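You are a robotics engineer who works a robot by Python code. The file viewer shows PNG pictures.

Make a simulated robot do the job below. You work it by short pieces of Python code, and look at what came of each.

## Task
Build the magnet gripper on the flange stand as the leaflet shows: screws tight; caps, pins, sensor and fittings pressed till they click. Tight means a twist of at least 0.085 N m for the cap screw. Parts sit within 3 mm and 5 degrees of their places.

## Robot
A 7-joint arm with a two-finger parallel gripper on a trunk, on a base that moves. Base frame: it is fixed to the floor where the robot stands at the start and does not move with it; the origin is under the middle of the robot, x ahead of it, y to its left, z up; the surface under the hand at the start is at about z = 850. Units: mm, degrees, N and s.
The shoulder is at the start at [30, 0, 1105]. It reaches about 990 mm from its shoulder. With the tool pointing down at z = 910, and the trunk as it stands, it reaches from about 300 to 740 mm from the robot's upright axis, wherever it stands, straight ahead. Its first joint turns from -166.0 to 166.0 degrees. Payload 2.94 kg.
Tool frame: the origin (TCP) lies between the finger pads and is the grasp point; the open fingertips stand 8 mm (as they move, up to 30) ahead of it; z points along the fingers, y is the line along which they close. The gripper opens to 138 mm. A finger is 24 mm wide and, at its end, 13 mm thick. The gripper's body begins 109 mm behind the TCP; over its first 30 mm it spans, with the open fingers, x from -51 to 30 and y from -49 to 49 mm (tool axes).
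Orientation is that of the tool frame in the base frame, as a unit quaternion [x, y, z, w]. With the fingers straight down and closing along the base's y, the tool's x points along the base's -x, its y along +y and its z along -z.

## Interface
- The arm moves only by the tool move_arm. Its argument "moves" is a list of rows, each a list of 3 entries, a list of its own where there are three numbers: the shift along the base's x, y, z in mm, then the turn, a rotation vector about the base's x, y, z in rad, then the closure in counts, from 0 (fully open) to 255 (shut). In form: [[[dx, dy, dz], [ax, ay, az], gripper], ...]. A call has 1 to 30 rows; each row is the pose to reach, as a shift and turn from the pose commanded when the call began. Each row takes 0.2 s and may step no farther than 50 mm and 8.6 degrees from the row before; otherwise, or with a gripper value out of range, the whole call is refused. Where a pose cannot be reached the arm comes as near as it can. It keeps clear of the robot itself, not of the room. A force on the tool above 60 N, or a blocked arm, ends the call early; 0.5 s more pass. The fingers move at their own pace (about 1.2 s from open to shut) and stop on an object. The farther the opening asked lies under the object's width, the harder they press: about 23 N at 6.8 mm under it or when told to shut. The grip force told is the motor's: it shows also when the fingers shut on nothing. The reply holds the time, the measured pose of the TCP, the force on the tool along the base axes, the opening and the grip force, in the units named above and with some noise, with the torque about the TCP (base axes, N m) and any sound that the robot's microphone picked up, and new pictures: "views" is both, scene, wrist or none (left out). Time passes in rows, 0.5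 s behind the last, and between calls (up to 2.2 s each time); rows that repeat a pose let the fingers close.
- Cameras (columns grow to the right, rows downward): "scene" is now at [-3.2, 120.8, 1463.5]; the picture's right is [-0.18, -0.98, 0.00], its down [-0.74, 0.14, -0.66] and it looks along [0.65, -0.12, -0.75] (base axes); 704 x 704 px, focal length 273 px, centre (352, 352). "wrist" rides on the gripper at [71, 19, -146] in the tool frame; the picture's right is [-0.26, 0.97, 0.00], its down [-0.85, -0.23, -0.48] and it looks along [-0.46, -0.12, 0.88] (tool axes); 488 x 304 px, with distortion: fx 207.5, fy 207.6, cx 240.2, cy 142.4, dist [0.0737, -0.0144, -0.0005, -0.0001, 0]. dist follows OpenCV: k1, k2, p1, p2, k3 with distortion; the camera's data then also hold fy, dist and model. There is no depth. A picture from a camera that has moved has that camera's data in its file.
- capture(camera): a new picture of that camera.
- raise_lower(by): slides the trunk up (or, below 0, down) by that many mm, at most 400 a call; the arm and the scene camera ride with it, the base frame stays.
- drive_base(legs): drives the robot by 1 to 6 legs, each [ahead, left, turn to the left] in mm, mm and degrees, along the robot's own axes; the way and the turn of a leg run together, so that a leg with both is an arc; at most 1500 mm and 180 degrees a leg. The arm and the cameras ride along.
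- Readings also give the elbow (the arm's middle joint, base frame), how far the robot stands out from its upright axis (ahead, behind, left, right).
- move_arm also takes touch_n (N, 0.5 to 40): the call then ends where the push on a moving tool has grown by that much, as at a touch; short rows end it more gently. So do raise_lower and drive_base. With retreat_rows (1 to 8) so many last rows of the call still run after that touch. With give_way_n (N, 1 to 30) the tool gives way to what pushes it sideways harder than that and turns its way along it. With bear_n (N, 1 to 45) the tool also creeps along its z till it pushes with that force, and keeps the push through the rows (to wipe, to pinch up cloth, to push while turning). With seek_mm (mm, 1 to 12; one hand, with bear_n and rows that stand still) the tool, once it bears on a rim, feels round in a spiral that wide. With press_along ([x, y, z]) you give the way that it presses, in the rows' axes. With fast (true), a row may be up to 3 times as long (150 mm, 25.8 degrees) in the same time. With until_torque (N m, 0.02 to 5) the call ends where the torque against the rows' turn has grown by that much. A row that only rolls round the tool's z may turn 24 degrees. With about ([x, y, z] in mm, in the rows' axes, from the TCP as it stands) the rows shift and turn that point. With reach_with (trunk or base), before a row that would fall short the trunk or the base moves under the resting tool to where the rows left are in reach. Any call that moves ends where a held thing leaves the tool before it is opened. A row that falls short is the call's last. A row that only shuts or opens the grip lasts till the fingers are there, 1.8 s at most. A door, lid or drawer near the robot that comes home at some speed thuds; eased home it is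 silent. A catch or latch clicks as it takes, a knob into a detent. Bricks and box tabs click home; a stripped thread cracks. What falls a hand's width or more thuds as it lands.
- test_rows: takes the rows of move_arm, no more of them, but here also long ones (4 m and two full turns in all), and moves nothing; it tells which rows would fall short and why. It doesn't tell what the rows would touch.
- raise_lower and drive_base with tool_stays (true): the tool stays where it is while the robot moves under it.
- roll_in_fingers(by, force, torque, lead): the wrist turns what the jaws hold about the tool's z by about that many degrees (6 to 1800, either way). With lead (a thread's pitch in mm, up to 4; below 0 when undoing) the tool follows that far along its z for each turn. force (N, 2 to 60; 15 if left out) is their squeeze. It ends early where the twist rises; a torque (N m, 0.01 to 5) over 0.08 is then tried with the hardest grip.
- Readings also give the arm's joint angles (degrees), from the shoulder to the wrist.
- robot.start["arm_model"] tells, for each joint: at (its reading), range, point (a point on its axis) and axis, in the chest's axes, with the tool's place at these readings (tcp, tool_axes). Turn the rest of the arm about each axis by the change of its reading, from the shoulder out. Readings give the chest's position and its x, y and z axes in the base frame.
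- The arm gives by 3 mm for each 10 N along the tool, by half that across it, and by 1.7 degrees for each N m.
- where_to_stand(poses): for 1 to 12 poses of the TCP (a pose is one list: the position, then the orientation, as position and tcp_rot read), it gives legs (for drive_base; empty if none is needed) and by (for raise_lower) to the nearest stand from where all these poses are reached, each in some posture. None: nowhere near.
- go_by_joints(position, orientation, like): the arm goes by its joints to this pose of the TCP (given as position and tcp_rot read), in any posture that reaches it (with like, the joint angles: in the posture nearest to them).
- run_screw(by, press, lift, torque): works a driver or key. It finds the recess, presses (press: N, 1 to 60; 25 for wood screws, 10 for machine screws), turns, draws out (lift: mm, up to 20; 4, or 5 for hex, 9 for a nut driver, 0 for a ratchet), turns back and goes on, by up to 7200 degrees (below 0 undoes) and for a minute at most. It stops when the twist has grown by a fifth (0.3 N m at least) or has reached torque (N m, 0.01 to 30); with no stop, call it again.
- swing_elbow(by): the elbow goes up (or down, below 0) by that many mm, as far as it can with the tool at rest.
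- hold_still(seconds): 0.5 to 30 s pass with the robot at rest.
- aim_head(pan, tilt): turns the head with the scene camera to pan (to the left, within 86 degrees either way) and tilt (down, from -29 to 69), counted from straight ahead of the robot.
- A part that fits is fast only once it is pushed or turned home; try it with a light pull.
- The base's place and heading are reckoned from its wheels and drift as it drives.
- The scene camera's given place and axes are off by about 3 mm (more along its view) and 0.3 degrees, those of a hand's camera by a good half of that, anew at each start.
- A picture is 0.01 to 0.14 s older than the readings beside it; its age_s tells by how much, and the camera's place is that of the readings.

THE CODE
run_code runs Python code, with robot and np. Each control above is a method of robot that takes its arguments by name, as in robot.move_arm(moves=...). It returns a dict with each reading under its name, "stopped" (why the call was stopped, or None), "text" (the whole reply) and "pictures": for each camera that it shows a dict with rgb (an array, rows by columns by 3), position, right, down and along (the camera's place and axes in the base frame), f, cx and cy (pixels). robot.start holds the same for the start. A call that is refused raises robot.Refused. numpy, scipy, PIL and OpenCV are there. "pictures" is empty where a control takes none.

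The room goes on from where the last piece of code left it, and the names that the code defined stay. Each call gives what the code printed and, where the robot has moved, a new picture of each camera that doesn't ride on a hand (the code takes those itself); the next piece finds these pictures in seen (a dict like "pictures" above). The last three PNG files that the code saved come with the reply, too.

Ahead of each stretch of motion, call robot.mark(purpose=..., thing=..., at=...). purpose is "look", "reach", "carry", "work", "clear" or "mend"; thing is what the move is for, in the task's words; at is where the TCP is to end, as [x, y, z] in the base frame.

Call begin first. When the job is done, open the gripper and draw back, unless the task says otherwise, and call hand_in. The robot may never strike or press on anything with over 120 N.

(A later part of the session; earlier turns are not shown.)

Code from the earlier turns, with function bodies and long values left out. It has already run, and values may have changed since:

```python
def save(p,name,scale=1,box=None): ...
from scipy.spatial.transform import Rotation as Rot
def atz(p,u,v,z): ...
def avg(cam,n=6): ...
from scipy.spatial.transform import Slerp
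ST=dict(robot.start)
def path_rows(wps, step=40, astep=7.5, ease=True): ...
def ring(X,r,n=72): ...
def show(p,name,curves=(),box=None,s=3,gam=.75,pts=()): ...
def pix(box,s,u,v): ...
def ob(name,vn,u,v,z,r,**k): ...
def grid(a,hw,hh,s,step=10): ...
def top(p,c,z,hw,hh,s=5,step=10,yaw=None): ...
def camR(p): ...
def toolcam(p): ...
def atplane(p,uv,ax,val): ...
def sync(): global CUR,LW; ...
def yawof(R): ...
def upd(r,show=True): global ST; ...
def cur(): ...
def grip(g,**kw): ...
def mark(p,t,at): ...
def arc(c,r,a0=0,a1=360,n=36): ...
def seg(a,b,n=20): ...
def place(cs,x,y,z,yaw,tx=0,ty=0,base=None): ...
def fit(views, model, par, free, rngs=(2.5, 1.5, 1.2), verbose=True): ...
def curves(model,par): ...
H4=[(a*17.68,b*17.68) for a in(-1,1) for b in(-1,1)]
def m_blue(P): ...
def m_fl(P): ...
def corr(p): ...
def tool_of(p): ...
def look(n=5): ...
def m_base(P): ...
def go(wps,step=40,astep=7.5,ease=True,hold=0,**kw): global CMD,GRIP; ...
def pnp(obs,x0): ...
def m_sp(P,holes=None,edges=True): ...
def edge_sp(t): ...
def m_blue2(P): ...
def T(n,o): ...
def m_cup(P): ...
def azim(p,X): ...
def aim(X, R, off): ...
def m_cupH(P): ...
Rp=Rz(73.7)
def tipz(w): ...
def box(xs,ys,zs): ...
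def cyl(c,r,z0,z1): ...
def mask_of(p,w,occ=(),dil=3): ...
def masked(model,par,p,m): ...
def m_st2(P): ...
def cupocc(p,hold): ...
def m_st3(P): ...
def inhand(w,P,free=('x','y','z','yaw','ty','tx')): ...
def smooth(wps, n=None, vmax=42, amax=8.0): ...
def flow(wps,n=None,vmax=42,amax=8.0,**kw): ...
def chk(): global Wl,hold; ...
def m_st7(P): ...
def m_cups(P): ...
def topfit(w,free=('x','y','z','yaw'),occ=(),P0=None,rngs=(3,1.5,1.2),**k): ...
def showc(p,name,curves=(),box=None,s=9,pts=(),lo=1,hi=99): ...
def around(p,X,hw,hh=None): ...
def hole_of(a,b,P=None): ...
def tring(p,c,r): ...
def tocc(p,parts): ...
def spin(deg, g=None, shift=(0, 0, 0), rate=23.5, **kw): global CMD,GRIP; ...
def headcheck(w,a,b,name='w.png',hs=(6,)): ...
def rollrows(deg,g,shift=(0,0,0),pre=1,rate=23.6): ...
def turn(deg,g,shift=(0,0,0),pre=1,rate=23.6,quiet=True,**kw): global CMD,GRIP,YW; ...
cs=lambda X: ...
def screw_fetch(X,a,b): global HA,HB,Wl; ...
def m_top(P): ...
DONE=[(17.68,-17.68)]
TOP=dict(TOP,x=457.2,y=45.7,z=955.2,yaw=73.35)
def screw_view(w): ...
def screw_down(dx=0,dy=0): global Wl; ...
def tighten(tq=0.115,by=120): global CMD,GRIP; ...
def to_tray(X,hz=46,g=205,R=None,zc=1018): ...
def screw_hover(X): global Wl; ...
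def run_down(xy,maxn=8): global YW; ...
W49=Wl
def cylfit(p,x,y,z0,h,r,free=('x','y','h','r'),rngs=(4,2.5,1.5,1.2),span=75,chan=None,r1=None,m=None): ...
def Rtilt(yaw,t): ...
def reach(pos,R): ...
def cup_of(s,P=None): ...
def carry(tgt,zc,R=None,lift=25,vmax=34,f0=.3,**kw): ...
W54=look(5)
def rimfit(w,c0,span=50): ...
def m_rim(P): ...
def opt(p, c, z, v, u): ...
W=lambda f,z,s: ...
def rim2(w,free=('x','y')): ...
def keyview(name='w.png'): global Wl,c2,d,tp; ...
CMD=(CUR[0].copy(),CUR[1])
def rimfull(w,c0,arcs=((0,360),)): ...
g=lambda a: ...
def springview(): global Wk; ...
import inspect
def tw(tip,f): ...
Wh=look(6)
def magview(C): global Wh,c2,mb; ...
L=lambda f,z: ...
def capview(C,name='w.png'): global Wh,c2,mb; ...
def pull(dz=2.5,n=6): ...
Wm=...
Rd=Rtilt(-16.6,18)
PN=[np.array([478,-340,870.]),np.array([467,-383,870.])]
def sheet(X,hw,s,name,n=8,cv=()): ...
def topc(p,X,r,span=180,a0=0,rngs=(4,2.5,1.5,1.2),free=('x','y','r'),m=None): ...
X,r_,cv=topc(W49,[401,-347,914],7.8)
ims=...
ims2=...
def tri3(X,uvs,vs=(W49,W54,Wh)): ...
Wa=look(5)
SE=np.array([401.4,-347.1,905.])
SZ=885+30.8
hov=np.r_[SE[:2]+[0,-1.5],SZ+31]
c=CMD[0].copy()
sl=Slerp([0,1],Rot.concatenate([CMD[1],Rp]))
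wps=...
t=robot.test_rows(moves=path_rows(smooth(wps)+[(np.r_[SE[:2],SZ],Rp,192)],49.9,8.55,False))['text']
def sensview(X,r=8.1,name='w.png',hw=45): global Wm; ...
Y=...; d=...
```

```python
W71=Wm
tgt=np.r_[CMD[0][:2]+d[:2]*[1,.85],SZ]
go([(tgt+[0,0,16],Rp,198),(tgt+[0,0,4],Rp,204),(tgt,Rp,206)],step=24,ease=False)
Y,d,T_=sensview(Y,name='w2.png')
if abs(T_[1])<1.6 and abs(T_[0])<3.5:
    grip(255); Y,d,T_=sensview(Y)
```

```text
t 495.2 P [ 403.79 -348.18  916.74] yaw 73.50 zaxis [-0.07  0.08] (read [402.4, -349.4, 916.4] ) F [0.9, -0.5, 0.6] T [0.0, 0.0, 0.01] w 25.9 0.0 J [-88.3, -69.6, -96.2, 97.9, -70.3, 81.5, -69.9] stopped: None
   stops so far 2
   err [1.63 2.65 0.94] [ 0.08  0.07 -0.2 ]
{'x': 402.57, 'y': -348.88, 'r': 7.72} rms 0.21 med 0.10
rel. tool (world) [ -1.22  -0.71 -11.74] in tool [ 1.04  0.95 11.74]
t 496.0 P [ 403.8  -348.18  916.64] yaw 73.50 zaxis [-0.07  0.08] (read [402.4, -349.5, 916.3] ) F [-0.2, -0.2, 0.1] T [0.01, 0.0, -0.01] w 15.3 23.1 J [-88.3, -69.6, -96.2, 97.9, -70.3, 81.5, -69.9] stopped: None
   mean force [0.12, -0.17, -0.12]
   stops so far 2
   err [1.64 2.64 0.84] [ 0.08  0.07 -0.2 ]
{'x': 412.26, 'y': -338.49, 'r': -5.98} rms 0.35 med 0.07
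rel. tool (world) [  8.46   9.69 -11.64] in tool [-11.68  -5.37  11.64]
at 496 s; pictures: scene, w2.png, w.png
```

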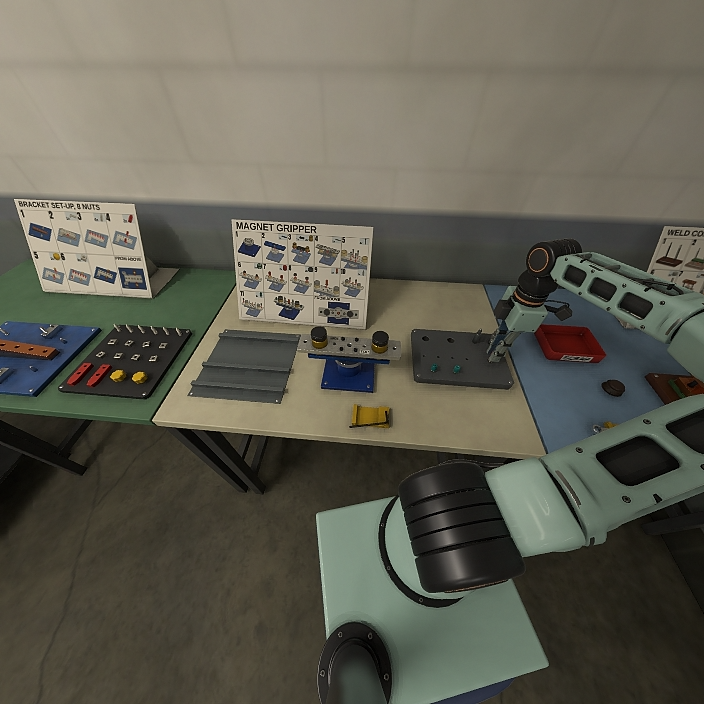

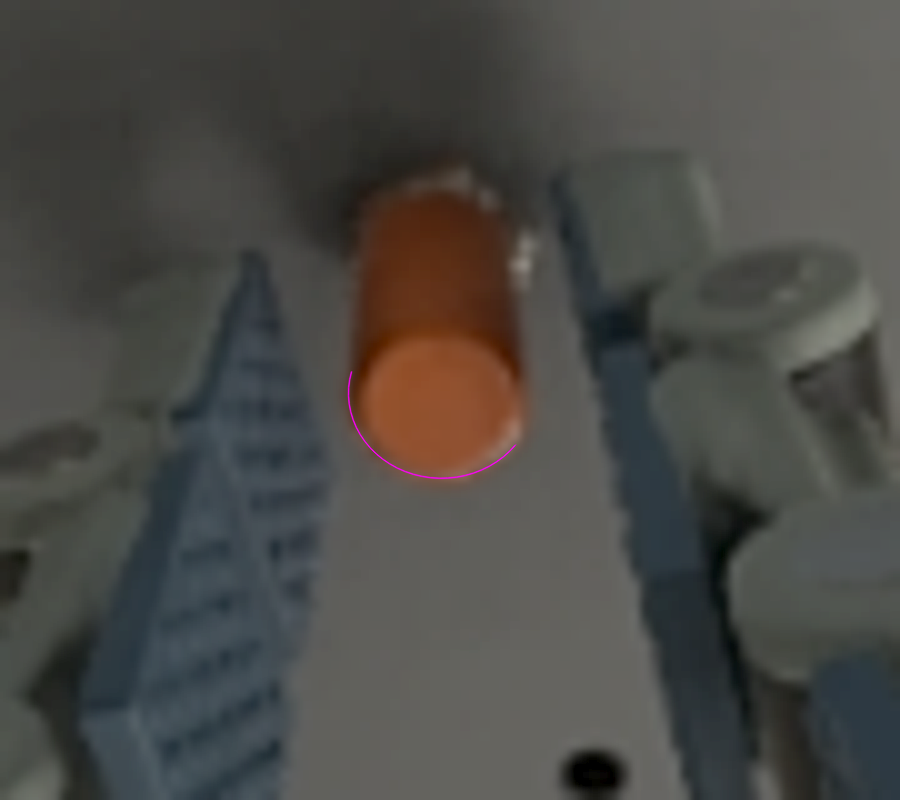

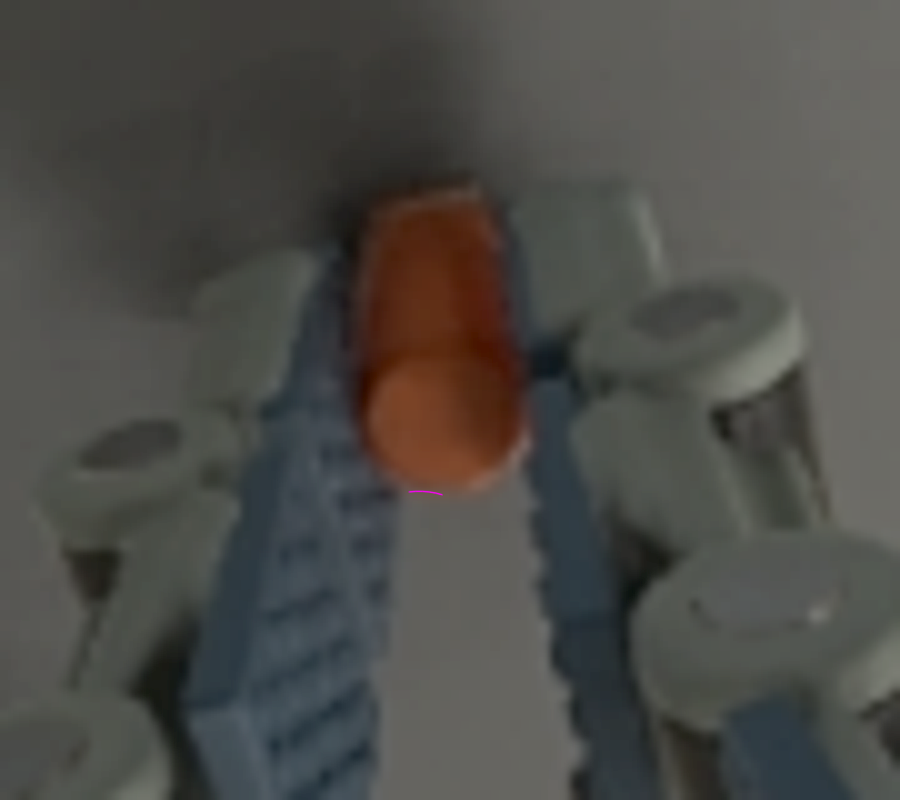

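```python
Wg=Wm; p_,R_=tool_of(Wg); X0=p_+R_.apply([1,0,11.7]); a=azim(Wg,X0)
def mod(P): return place([arc((0,0,0),7.5,a-60,a+40,24),arc((0,0,0),6.9,a+130,a+230,24)],P['x'],P['y'],P['z'],0)
P=fit(Wg,mod,dict(x=X0[0],y=X0[1],z=905),['x','y'],rngs=(2.5,1.5,1.2)); Y=np.array([P['x'],P['y'],905]); print(R_.inv().apply(Y-p_))
show(Wg,'w.png',[ring(Y,7.5),arc(Y-[0,0,31],7.5,a+90,a+270)[0],arc(Y-[0,0,35],9,a+90,a+270)[0]],box=around(Wg,X0,30,30),s=14,gam=.55)
```

```text
{'x': 403.09, 'y': -348.76} rms 0.56 med 0.30
[ 0.77  0.5  11.64]
at 496 s; pictures: w.png
```

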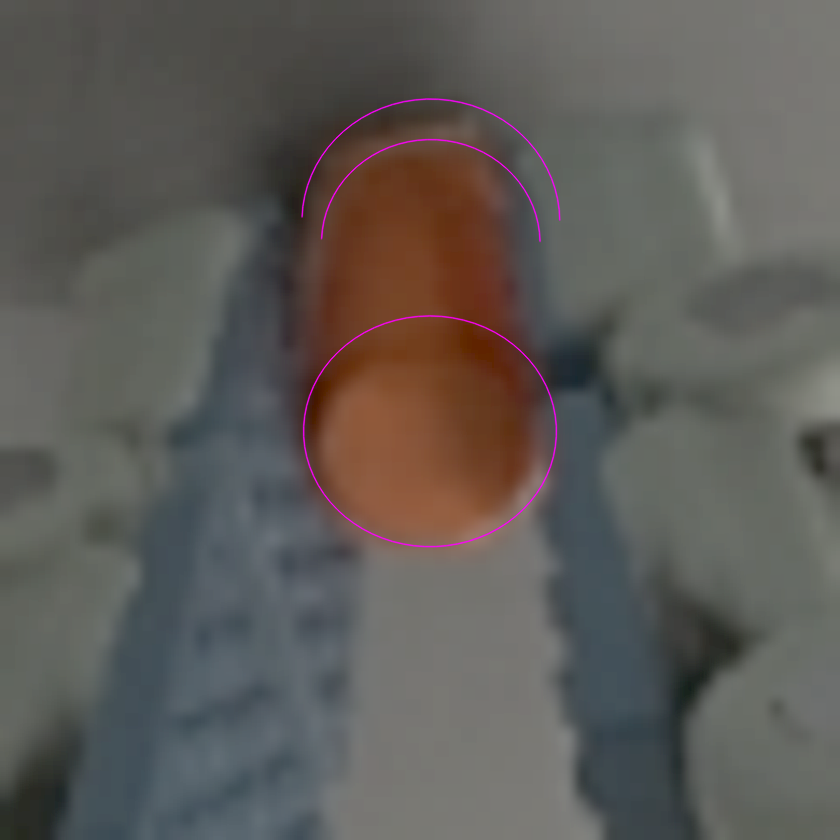

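```python
SB=np.array([.7,.1,46.6]); H0=hole_of(0,0)
tgt=H0+[0,0,27]-Rp.apply(SB)+[-.7,-1.8,0]; c=CMD[0].copy()
mark('carry','sensor',tgt-[0,0,27])
r=go([(c+[0,0,z],) for z in (3,9,18,30)],ease=False)
flow([(c+[2,10,70],),([415,-200,1050],),([436,-40,1070],),(tgt+[-2,-6,20],),(tgt,)],vmax=40)
Wh=look(6); show(Wh,'w.png',box=around(Wh,H0,90,70),s=6,gam=.8)
S=avg('scene',10); show(S,'s.png',box=around(S,H0+[0,0,20],30,30),s=14)
```

```text
t 497.3 P [ 401.57 -349.98  945.42] yaw 73.61 zaxis [-0.03  0.13] (read [401.5, -350.2, 946.3] ) F [1.1, 0.1, 0.4] T [0.0, 0.0, 0.0] w 15.3 22.8 J [-87.8, -67.4, -94.0, 96.7, -67.7, 83.8, -71.1] stopped: None
   stops so far 2
   err [-0.59  0.84 -0.38] [ 0.13  0.03 -0.09]
t 500.7 P [ 458.91   46.27 1030.06] yaw 73.55 zaxis [-0.04  0.08] (read [458.5, 45.9, 1030.2] ) F [-0.3, 0.4, 0.2] T [0.0, 0.02, 0.03] w 15.3 23.2 J [-124.8, -47.0, -89.8, 107.8, -48.2, 78.1, -25.4] stopped: None
   stops so far 2
   err [2.12 1.72 1.26] [ 0.08  0.04 -0.15]
at 501 s; pictures: scene, w.png, s.png
```

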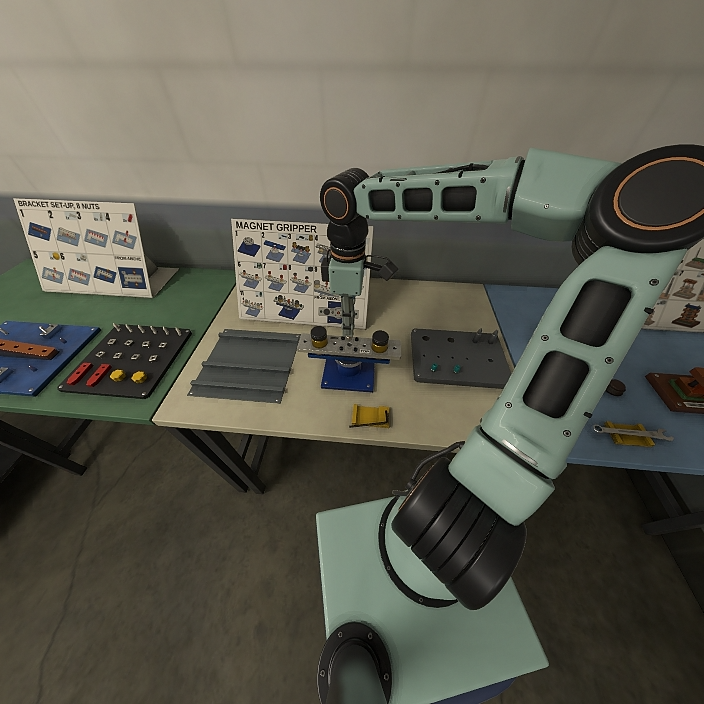

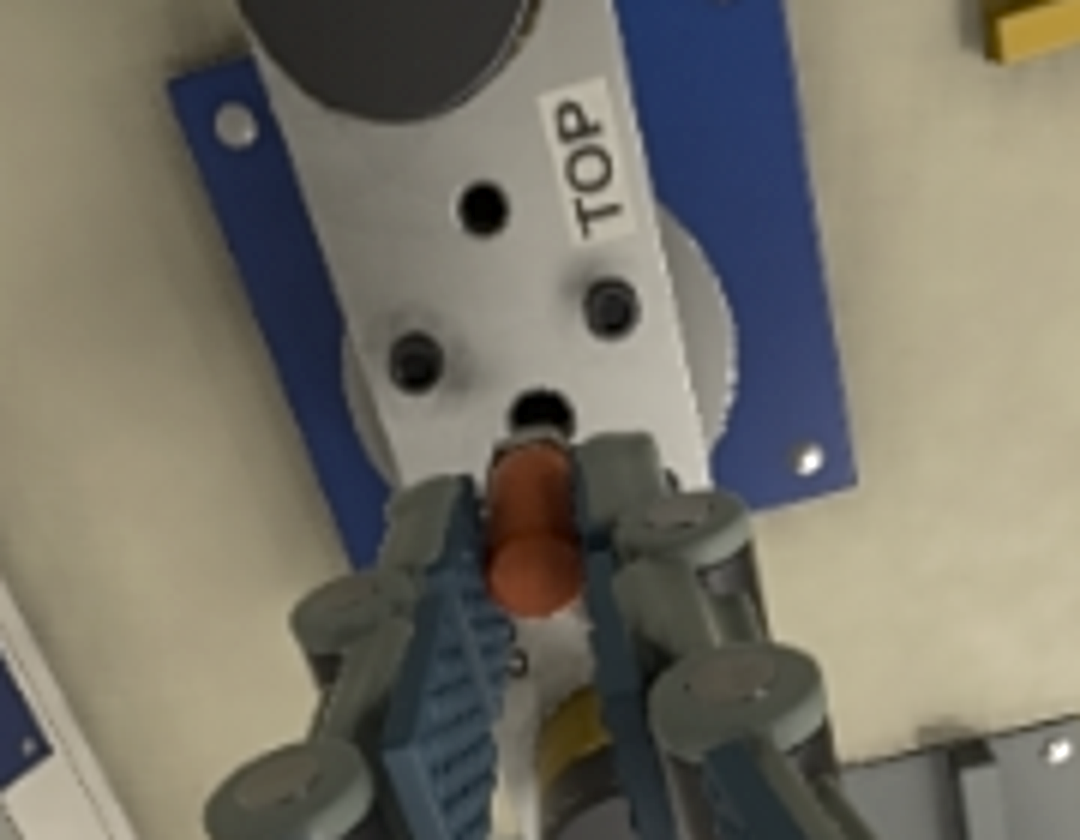

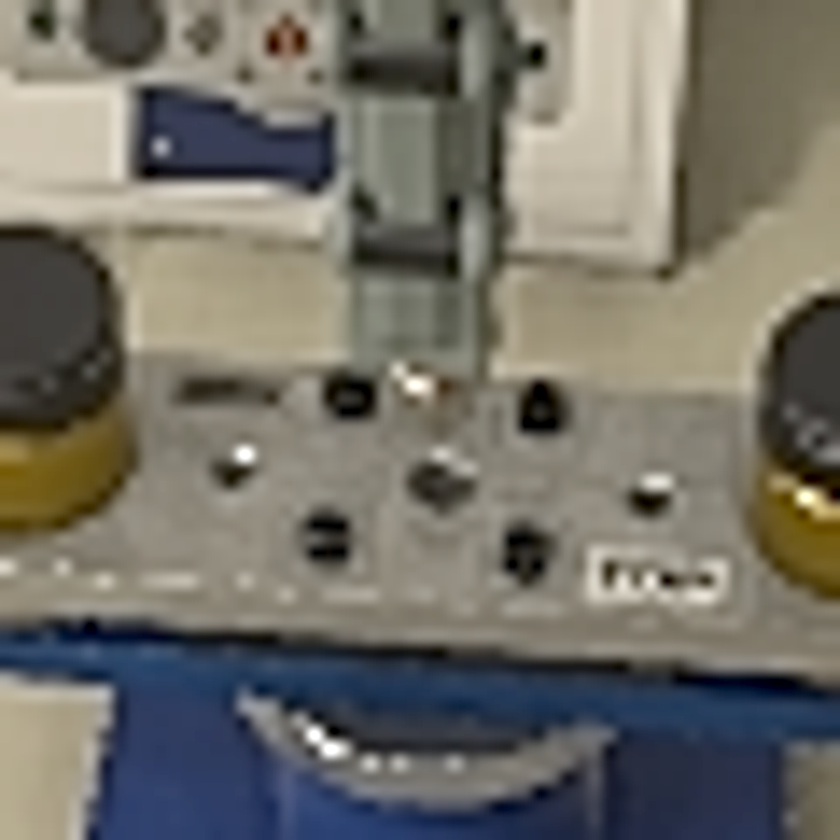

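```python
print(TOP, DONE)
MOUNTED=[]
def plateview(a_hole,B,rpart,htop,name='w.png',free=('x','y','z','yaw')):
    global Wh,PF2
    Wh=look(6); p_,R_=tool_of(Wh); b=p_+R_.apply(B)
    occ=[cyl(hole_of(s*76,0),21,TOP['z'],994) for s in(-1,1)]+[cyl(b,rpart+1.5,b[2]-12,b[2]+htop)]+[cyl(hole_of(a,0),rr,TOP['z'],TOP['z']+hh) for a,rr,hh in MOUNTED]
    m=mask_of(Wh,ST['width'],occ,dil=1); m2=mask_of(Wh,ST['width'],occ[2:],dil=1)
    P0=dict(TOP,cups=0)
    m1=masked(m_top,P0,Wh,m)
    mc=masked(lambda P:place([arc((s*76,0,37.9),19.3,n=48) for s in(-1,1)],P['x'],P['y'],P['z'],P['yaw']),P0,Wh,m2)
    P=fit(Wh,m1,P0,list(free),rngs=(4,2.5,1.5,1.2)); PF2=P
    h=hole_of(a_hole,0,P); print('part-hole',b-h)
    a=azim(Wh,b)
    show(Wh,name,curves(m1,P)+curves(mc,P)+[arc(b,rpart,a+90,a+270)[0],ring(b+[0,0,htop],rpart)],box=around(Wh,h,70,60),s=7,gam=.8); return b-h
d=plateview(0,SB,7,35)
```

```text
{'x': 457.2, 'y': 45.7, 'z': 955.2, 'yaw': 73.35, 'tx': 0, 'ty': 0, 'r0': 5.8, 'L': 76, 'rc': 20.3, 'Lp': 38, 'rp': 4.1, 'Lf': 114, 'rf': 4, 'rs': np.float64(3.298062625390712), 'w': 28, 'E': 130.5, 'cups': 0} [(17.68, -17.68), (-17.68, 17.68), (17.68, 17.68), (-17.68, -17.68)]
{'x': 457.65, 'y': 45.69, 'z': 955.89, 'yaw': 73.38} rms 0.24 med 0.16
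part-hole [ 0.93  0.   27.57]
at 501 s; pictures: w.png
```

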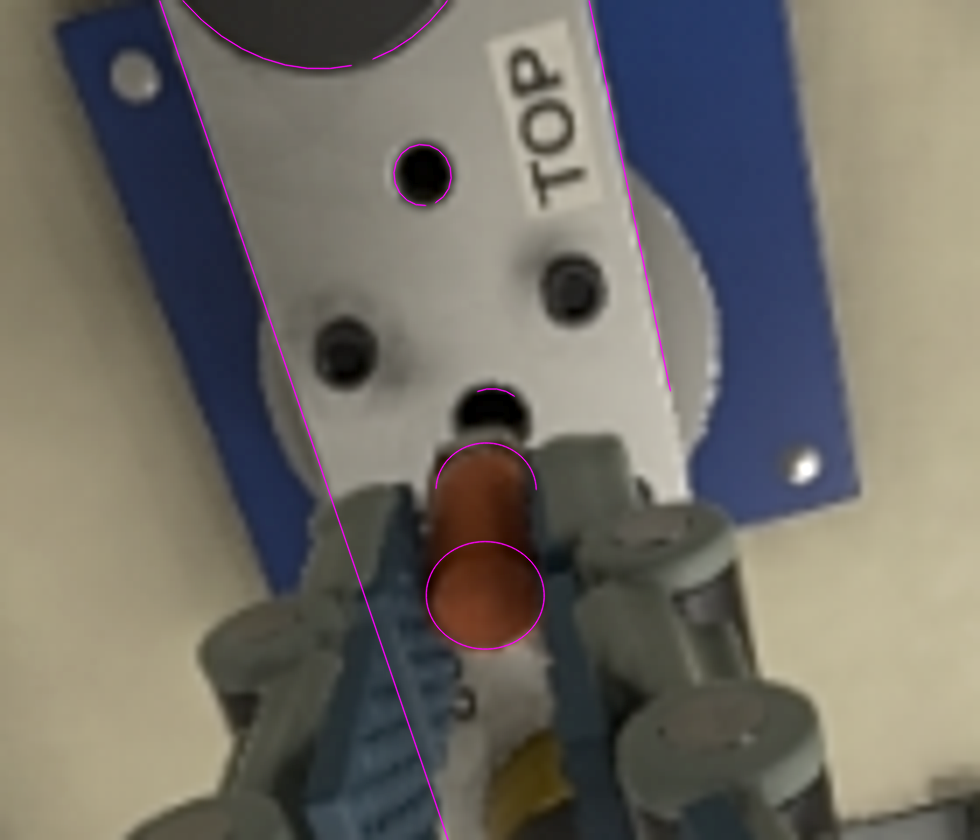

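```python
c=CMD[0].copy(); mark('work','sensor',c-[0,0,28])
r=go([(c+[-d[0]*f,-d[1]*f,-z],) for f,z in ((.6,4),(1,8),(1,11))],ease=False,touch_n=4)
d=plateview(0,SB,7,35)
```

```text
t 501.8 P [ 455.93   46.52 1019.43] yaw 73.61 zaxis [-0.01  0.13] (read [456.2, 46.5, 1019.7] ) F [0.4, -0.4, -0.4] T [0.01, -0.02, -0.02] w 15.3 23.2 J [-124.7, -47.3, -90.5, 109.2, -48.9, 76.7, -24.8] stopped: None
   stops so far 2
   err [0.07 1.98 1.63] [ 0.13  0.01 -0.09]
{'x': 457.4, 'y': 45.67, 'z': 955.42, 'yaw': 73.4} rms 0.33 med 0.19
part-hole [-1.77  0.31 17.42]
at 502 s; pictures: scene, w.png
```

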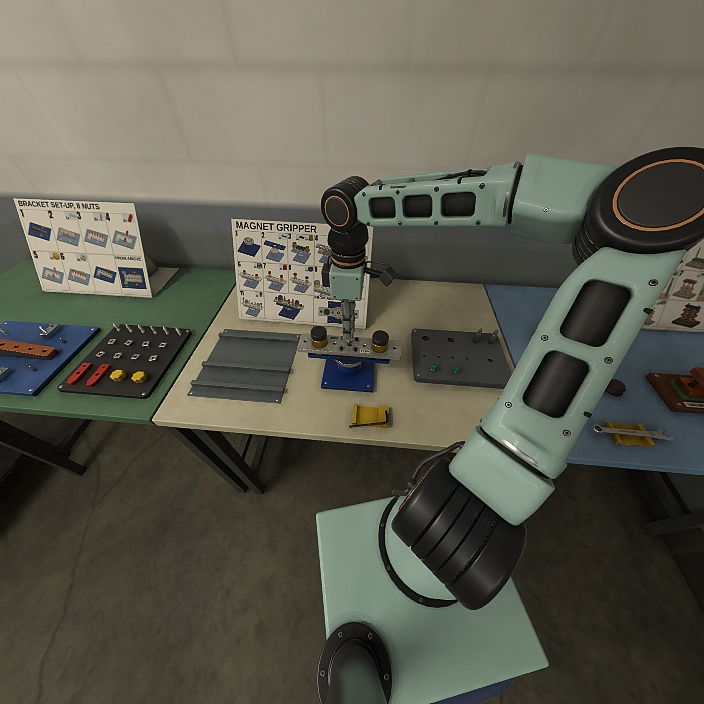

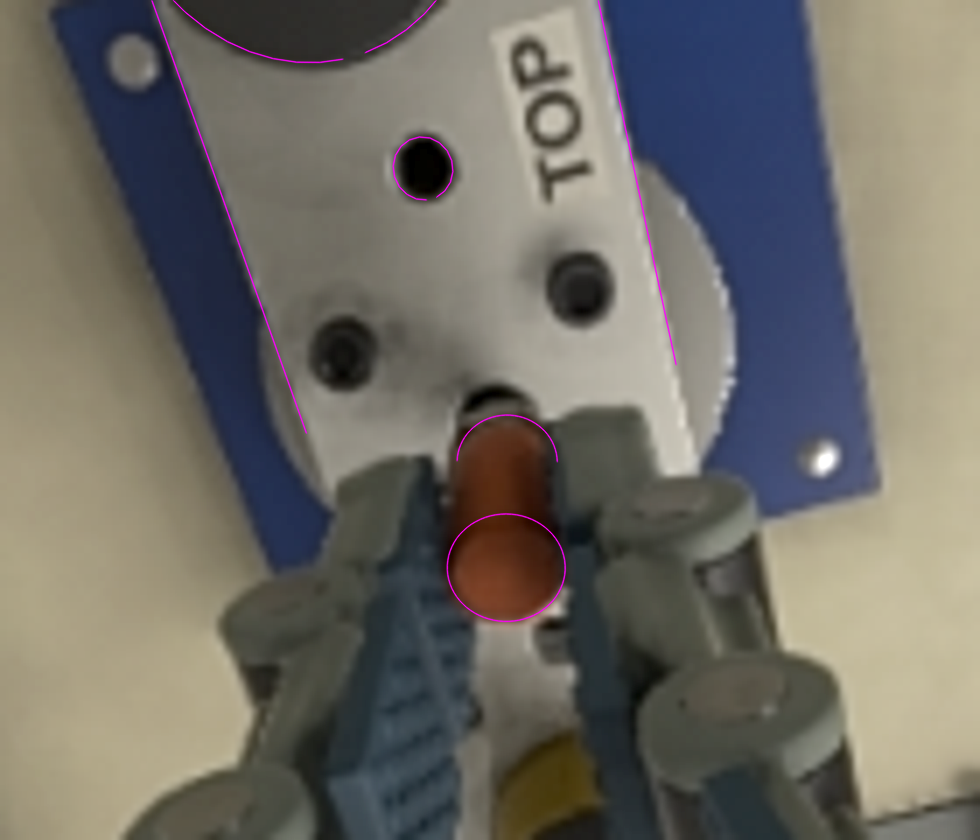

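```python
c=CMD[0].copy()
r=go([(c+[1.4*f,-.3*f,-z],) for f,z in ((.8,2),(1,4),(1,6.5),(1,9),(1,12),(1,15),(1,18),(1,20.5),(1,23))],ease=False,touch_n=6)
d=plateview(0,SB,7,35)
```

```text
t 504.1 P [ 457.11   45.85 1000.98] yaw 73.58 zaxis [-0.07  0.03] (read [458.0, 46.0, 1000.9] ) F [1.1, 0.0, 0.7] T [0.0, 0.03, -0.03] w 15.3 22.8 J [-125.6, -48.2, -92.6, 110.3, -50.4, 74.7, -24.1] stopped: stopped in row 9: the force on the tool changed by as much as was asked; the commanded pose now lies on the row's line, as far along as the tool got
   heard snap
   stops so far 2
   stopped in row 9 the force on the tool changed by as much as was asked; the commanded pose now lies on the row's line, as far along as the tool got
   err [-0.15  1.61  0.  ] [ 0.03  0.07 -0.12]
{'x': 456.64, 'y': 45.35, 'z': 955.24, 'yaw': 73.34} rms 0.24 med 0.13
part-hole [ 0.12 -0.12 -0.86]
at 504 s; pictures: scene, w.png
```

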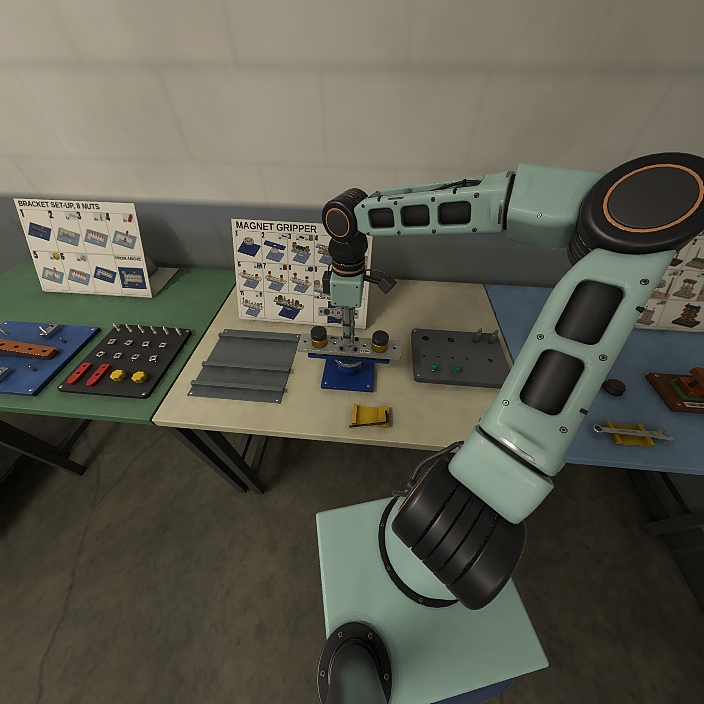

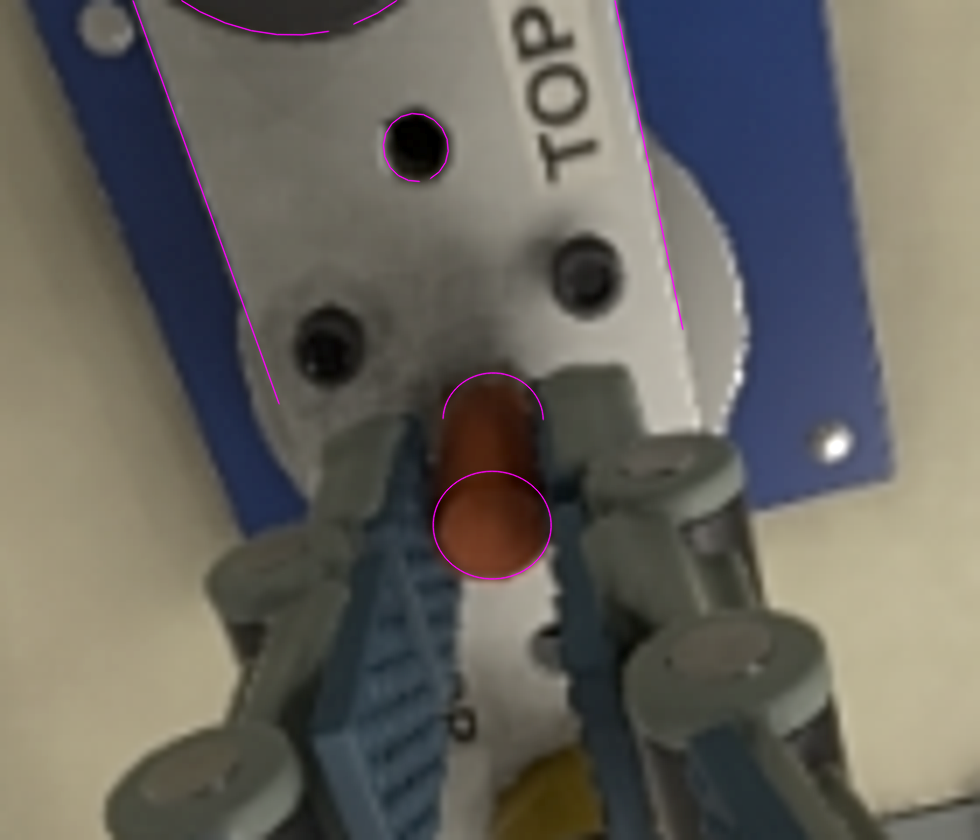

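```python
THING='sensor'; r=pull(3.5)
ok=r['mean force'][2]<-4
if ok:
    mark('clear','sensor',CMD[0]+[0,0,30]); go([(CMD[0]+[0,0,-3],Rp,204)])
    MOUNTED.append((0,9,36))
    PN[0]=np.array([477.6,-337.4,906.]); PZ=886+30.8; hov=np.r_[PN[0][:2]+[0,-2.5],PZ+44]
    c=CMD[0].copy()
    wps=[(c+[0,0,24],Rp,204),(c+[1,-18,42],Rp,192),([466,-130,1040],Rp,192),(hov+[-1,22,26],Rp,192),(hov,Rp,192)]
    mark('reach','pin',np.r_[PN[0][:2],PZ]); flow(wps)
    Wm=look(8); W72=Wm
    show(Wm,'w.png',[ring(PN[0],7),ring(PN[0]+[0,0,17.5],.7),ring(np.r_[PN[0][:2],870],7)],box=around(Wm,PN[0],60,60),s=8,gam=.7)
    S=avg('scene',8); show(S,'s.png',box=around(S,H0+[0,0,20],60,40),s=8)
```

```text
t 505.0 P [ 458.01   45.5  1002.16] yaw 73.63 zaxis [-0.09  0.19] (read [458.0, 45.9, 1000.9] ) F [-0.1, 2.3, -8.9] T [0.07, -0.04, 0.03] w 15.3 22.9 J [-125.4, -48.2, -92.4, 110.4, -50.3, 74.6, -24.3] stopped: None
   mean force [0.19, 2.82, -8.07]
   stops so far 2
   err [ 0.75  1.26 -2.33] [ 0.19  0.09 -0.07]
t 505.8 P [ 458.68   45.07 1002.49] yaw 73.67 zaxis [-0.    0.17] (read [458.2, 43.3, 1001.4] ) F [0.4, 0.3, -0.4] T [0.03, 0.02, 0.01] w 28.1 0.0 J [-125.3, -48.3, -92.5, 110.4, -50.4, 74.7, -24.4] stopped: None
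   stops so far 2
   err [1.42 0.83 1.  ] [ 0.17  0.   -0.03]
t 508.7 P [ 478.03 -338.3   961.22] yaw 73.74 zaxis [-0.07  0.24] (read [477.2, -339.6, 961.8] ) F [0.5, -0.3, -0.2] T [0.03, 0.0, -0.02] w 34.2 0.1 J [-101.3, -65.1, -99.5, 83.1, -63.9, 84.5, -72.6] stopped: None
   stops so far 2
   err [0.43 1.6  0.42] [0.24 0.07 0.04]
at 509 s; pictures: scene, w.png, s.png
```

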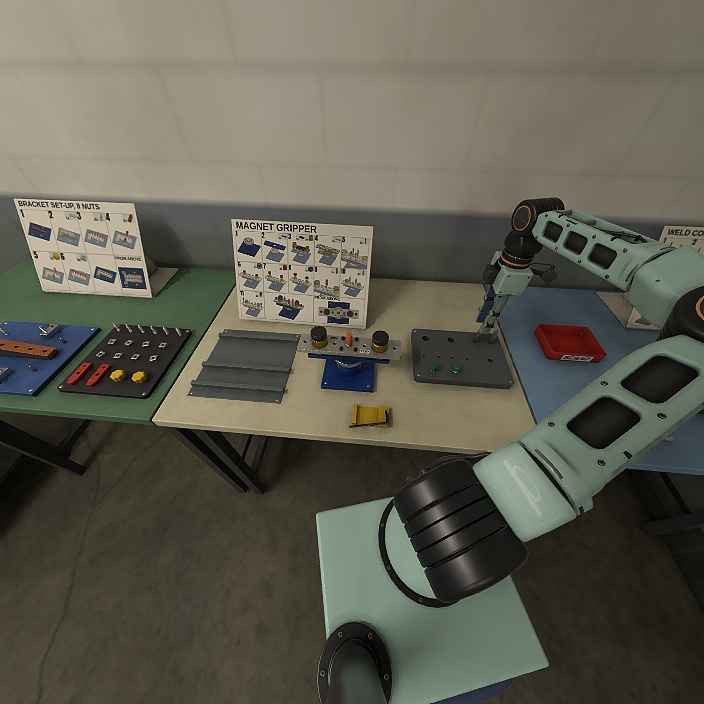

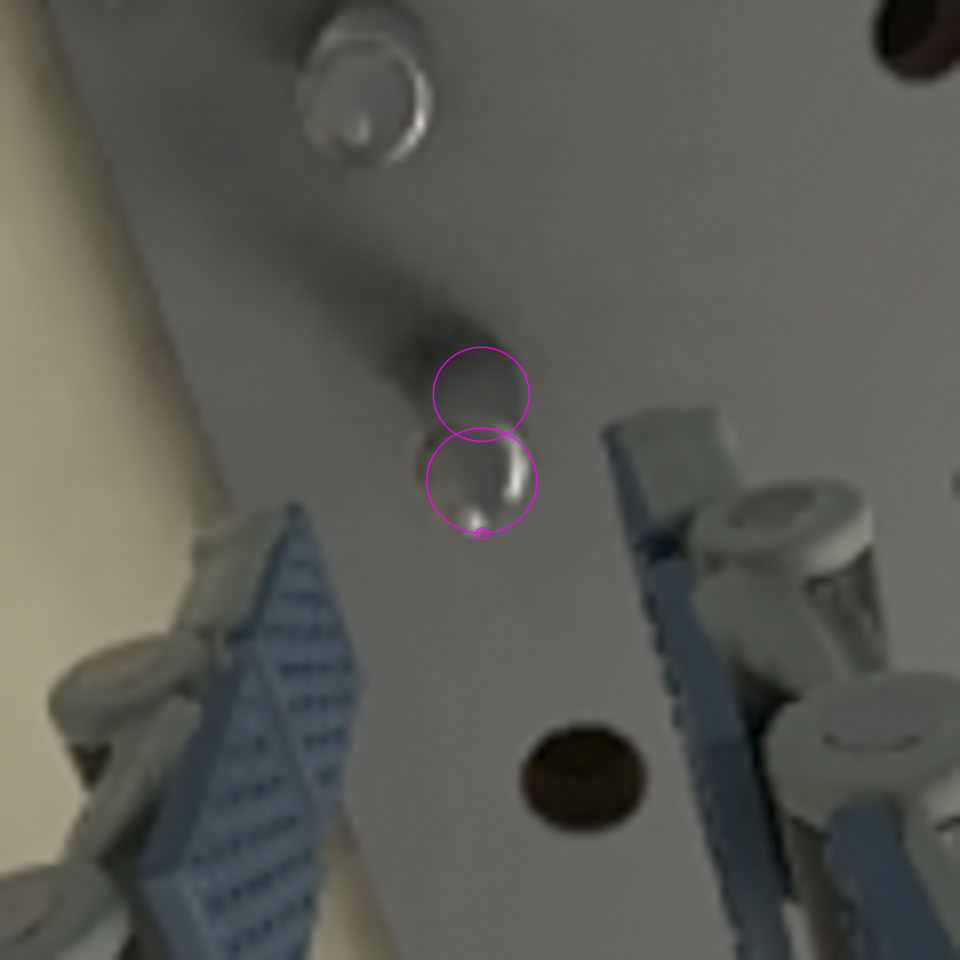

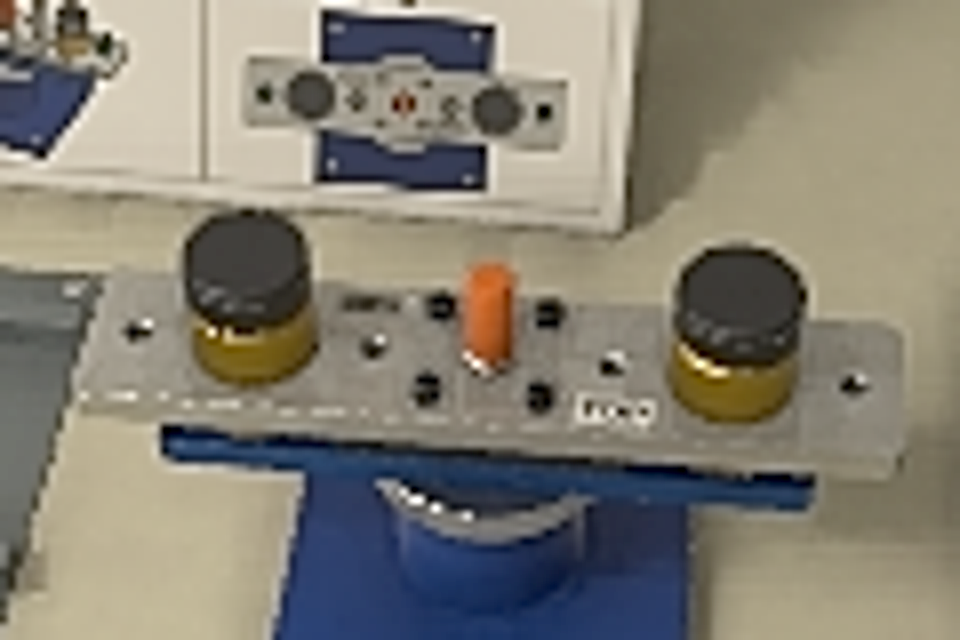

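```python
bx=around(Wm,PN[0],60,60)
A0=atz(Wm,*pix(bx,8,472,470),906); A0n=atz(Wm,*pix(bx,8,473,522),923.5); A1=atz(Wm,*pix(bx,8,365,100),906); A1n=atz(Wm,*pix(bx,8,352,127),923.5)
print(A0,A0n,A1,A1n); p_,R_=tool_of(Wm); d=(A0+A0n)/2-p_; print(d)
PN[1]=np.r_[((A1+A1n)/2)[:2],906]
tgt=np.r_[CMD[0][:2]+d[:2]+[-.4,-.3],PZ]
go([(tgt+[0,0,24],Rp,198),(tgt+[0,0,6],Rp,204),(tgt,Rp,206)],step=24,ease=False)
Wm=look(8); p_,R_=tool_of(Wm); X0=p_+R_.apply([0,0,p_[2]-906])
show(Wm,'w.png',[ring(X0,7),ring(X0+[0,0,17.5],.7),ring(np.r_[X0[:2],870],7)],box=around(Wm,X0,30,30),s=14,gam=.7)
```

```text
[ 477.85 -339.26  906.  ] [ 477.75 -339.1   923.5 ] [ 465.22 -382.73  906.  ] [ 465.56 -382.81  923.5 ]
[ -0.23  -0.87 -46.47]
t 510.1 P [ 477.08 -341.49  915.39] yaw 73.76 zaxis [-0.08  0.04] (read [477.6, -341.1, 916.7] ) F [-1.1, -0.3, 0.1] T [0.03, 0.0, 0.01] w 26.9 0.0 J [-101.5, -68.1, -102.4, 85.2, -66.7, 80.4, -71.4] stopped: None
   stops so far 2
   err [ 0.11 -0.42 -1.41] [0.04 0.08 0.06]
at 510 s; pictures: scene, w.png
```

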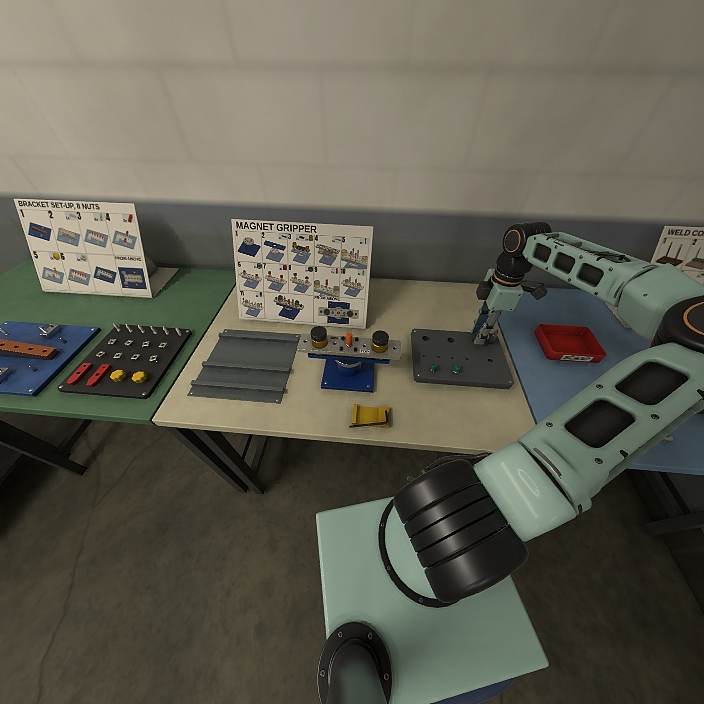

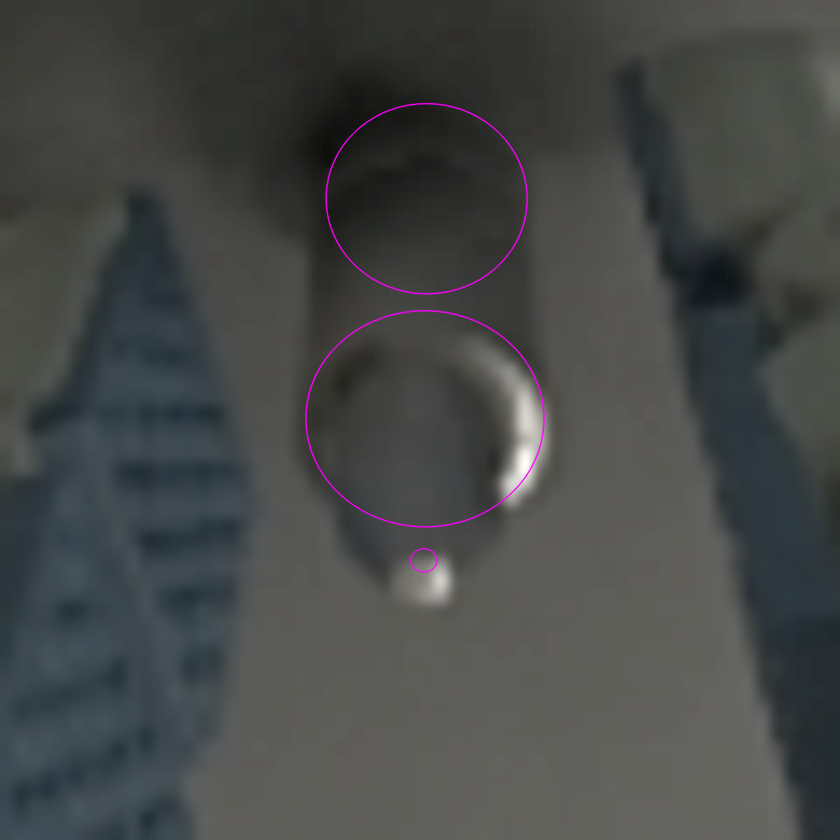

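```python
grip(255)
Wg=look(8); p_,R_=tool_of(Wg); X0=p_+R_.apply([-1.2,0,p_[2]-906])
show(Wg,'w2.png',[ring(X0,7.3),ring(X0+[0,0,17.5],.7),ring(np.r_[X0[:2],870],7.3)],box=around(Wg,X0,30,30),s=14,gam=.7)
PB=np.array([-1.2,0,p_[2]-870+.6]); print(PB)
assert 12<ST['width']<19
def fly(a_hole,B,hz=25,zc=1068,off=(-.5,-1.5,0)):
    H=hole_of(a_hole,0); tgt=H+[0,0,hz]-Rp.apply(B)+off; c=CMD[0].copy()
    mark('carry',THING,tgt-[0,0,hz])
    pre=[(c+[0,0,z],Rp,255) for z in (3,9,19)]
    C0=CMD; globals()['CMD']=(c+[0,0,19],C0[1])
    L=lambda f,z:np.r_[(c+(tgt-c)*f)[:2],z]
    try: rest=smooth([(c+[0,0,42],),(L(.05,c[2]+85),),(L(.42,zc-8),),(L(.8,zc+2),),(L(.985,tgt[2]+20),),(tgt,)],vmax=40)
    finally: globals()['CMD']=C0
    return go(pre+rest[1:],step=49.9,astep=8.55,ease=False)
THING='pin'; fly(38,PB); d=plateview(38,PB,7.3,36)
```

```text
t 510.7 P [ 477.16 -341.48  915.29] yaw 73.76 zaxis [-0.09  0.05] (read [477.7, -341.0, 916.7] ) F [0.1, -0.2, -0.3] T [-0.01, 0.03, 0.0] w 15.5 22.9 J [-101.5, -68.1, -102.4, 85.2, -66.7, 80.5, -71.4] stopped: None
   mean force [0.05, -0.16, 0.02]
   stops so far 2
   err [ 0.19 -0.41 -1.51] [0.05 0.09 0.06]
[-1.2   0.   45.89]
t 514.8 P [ 468.55   81.62 1025.52] yaw 73.73 zaxis [-0.15  0.02] (read [467.2, 80.8, 1026.5] ) F [-0.3, 0.4, -0.6] T [0.05, 0.01, 0.01] w 15.5 22.6 J [-132.0, -46.3, -93.3, 105.1, -47.6, 77.3, -22.9] stopped: None
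   stops so far 2
   err [ 1.3   2.17 -0.57] [0.02 0.15 0.03]
{'x': 457.59, 'y': 45.24, 'z': 955.63, 'yaw': 73.25} rms 0.40 med 0.14
part-hole [ 0.22  1.15 24.  ]
at 515 s; pictures: scene, w2.png, w.png
```

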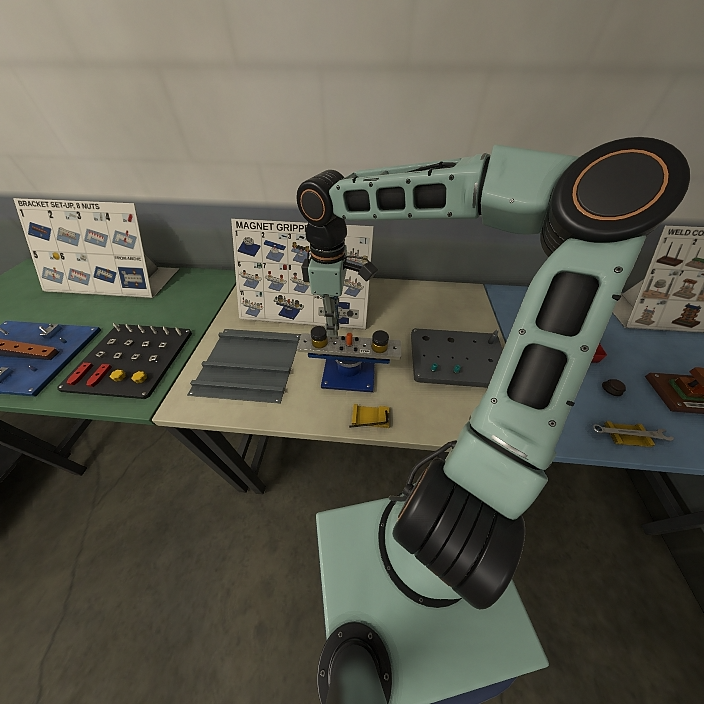

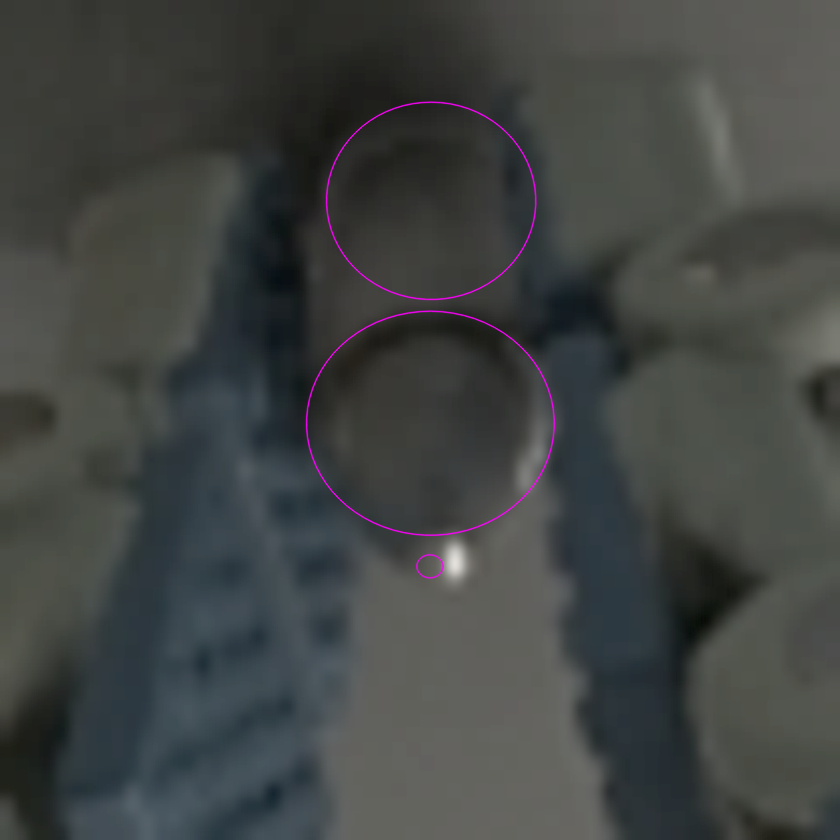

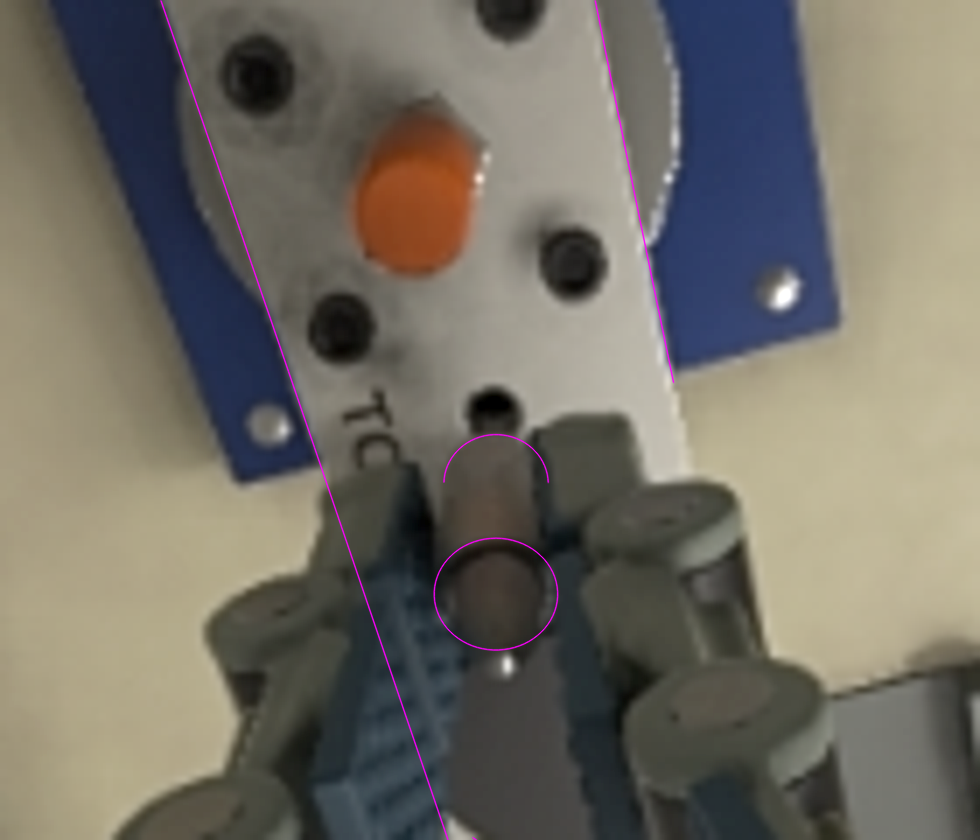

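```python
def plateview(a_hole,B,rpart,htop,name='w.png',free=('x','y','z','yaw'),stem=(3.6,11),caps=False):
    global Wh,PF2
    Wh=look(6); p_,R_=tool_of(Wh); b=p_+R_.apply(B)
    occ=[cyl(hole_of(s*76,0),21,TOP['z'],994) for s in(-1,1)]+[cyl(b,rpart+.2,b[2],b[2]+htop),cyl(b,stem[0],b[2]-stem[1],b[2])]+[cyl(hole_of(a,0),rr,TOP['z'],TOP['z']+hh) for a,rr,hh in MOUNTED]
    m=mask_of(Wh,ST['width'],occ,dil=1); m2=mask_of(Wh,ST['width'],occ[2:],dil=1)
    P0=dict(TOP,cups=0,rp=4.2,rf=4.2)
    m1=masked(lambda P:m_top(P)+place([arc((a,b_,3),4.85,n=18) for a,b_ in H4],P['x'],P['y'],P['z'],P['yaw']),P0,Wh,m)
    mc=masked(lambda P:place([arc((s*76,0,37.9),19.3,n=48) for s in(-1,1)],P['x'],P['y'],P['z'],P['yaw']),P0,Wh,m2)
    mm=(lambda P:m1(P)+mc(P)) if caps else m1
    P=fit(Wh,mm,P0,list(free),rngs=(4,2.5,1.5,1.2)); PF2=P
    h=hole_of(a_hole,0,P); print('part-hole',b-h)
    a=azim(Wh,b)
    show(Wh,name,curves(m1,P)+curves(mc,P)+[arc(b,rpart,a+90,a+270)[0],ring(b+[0,0,htop],rpart),arc(h,4.2,a+100,a+260)[0]],box=around(Wh,h,70,60),s=7,gam=.8); return b-h
d=plateview(38,PB,7.2,36)
```

```text
{'x': 457.85, 'y': 45.34, 'z': 954.82, 'yaw': 73.34} rms 0.40 med 0.21
part-hole [ 0.03  1.04 24.81]
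at 515 s; pictures: w.png
```

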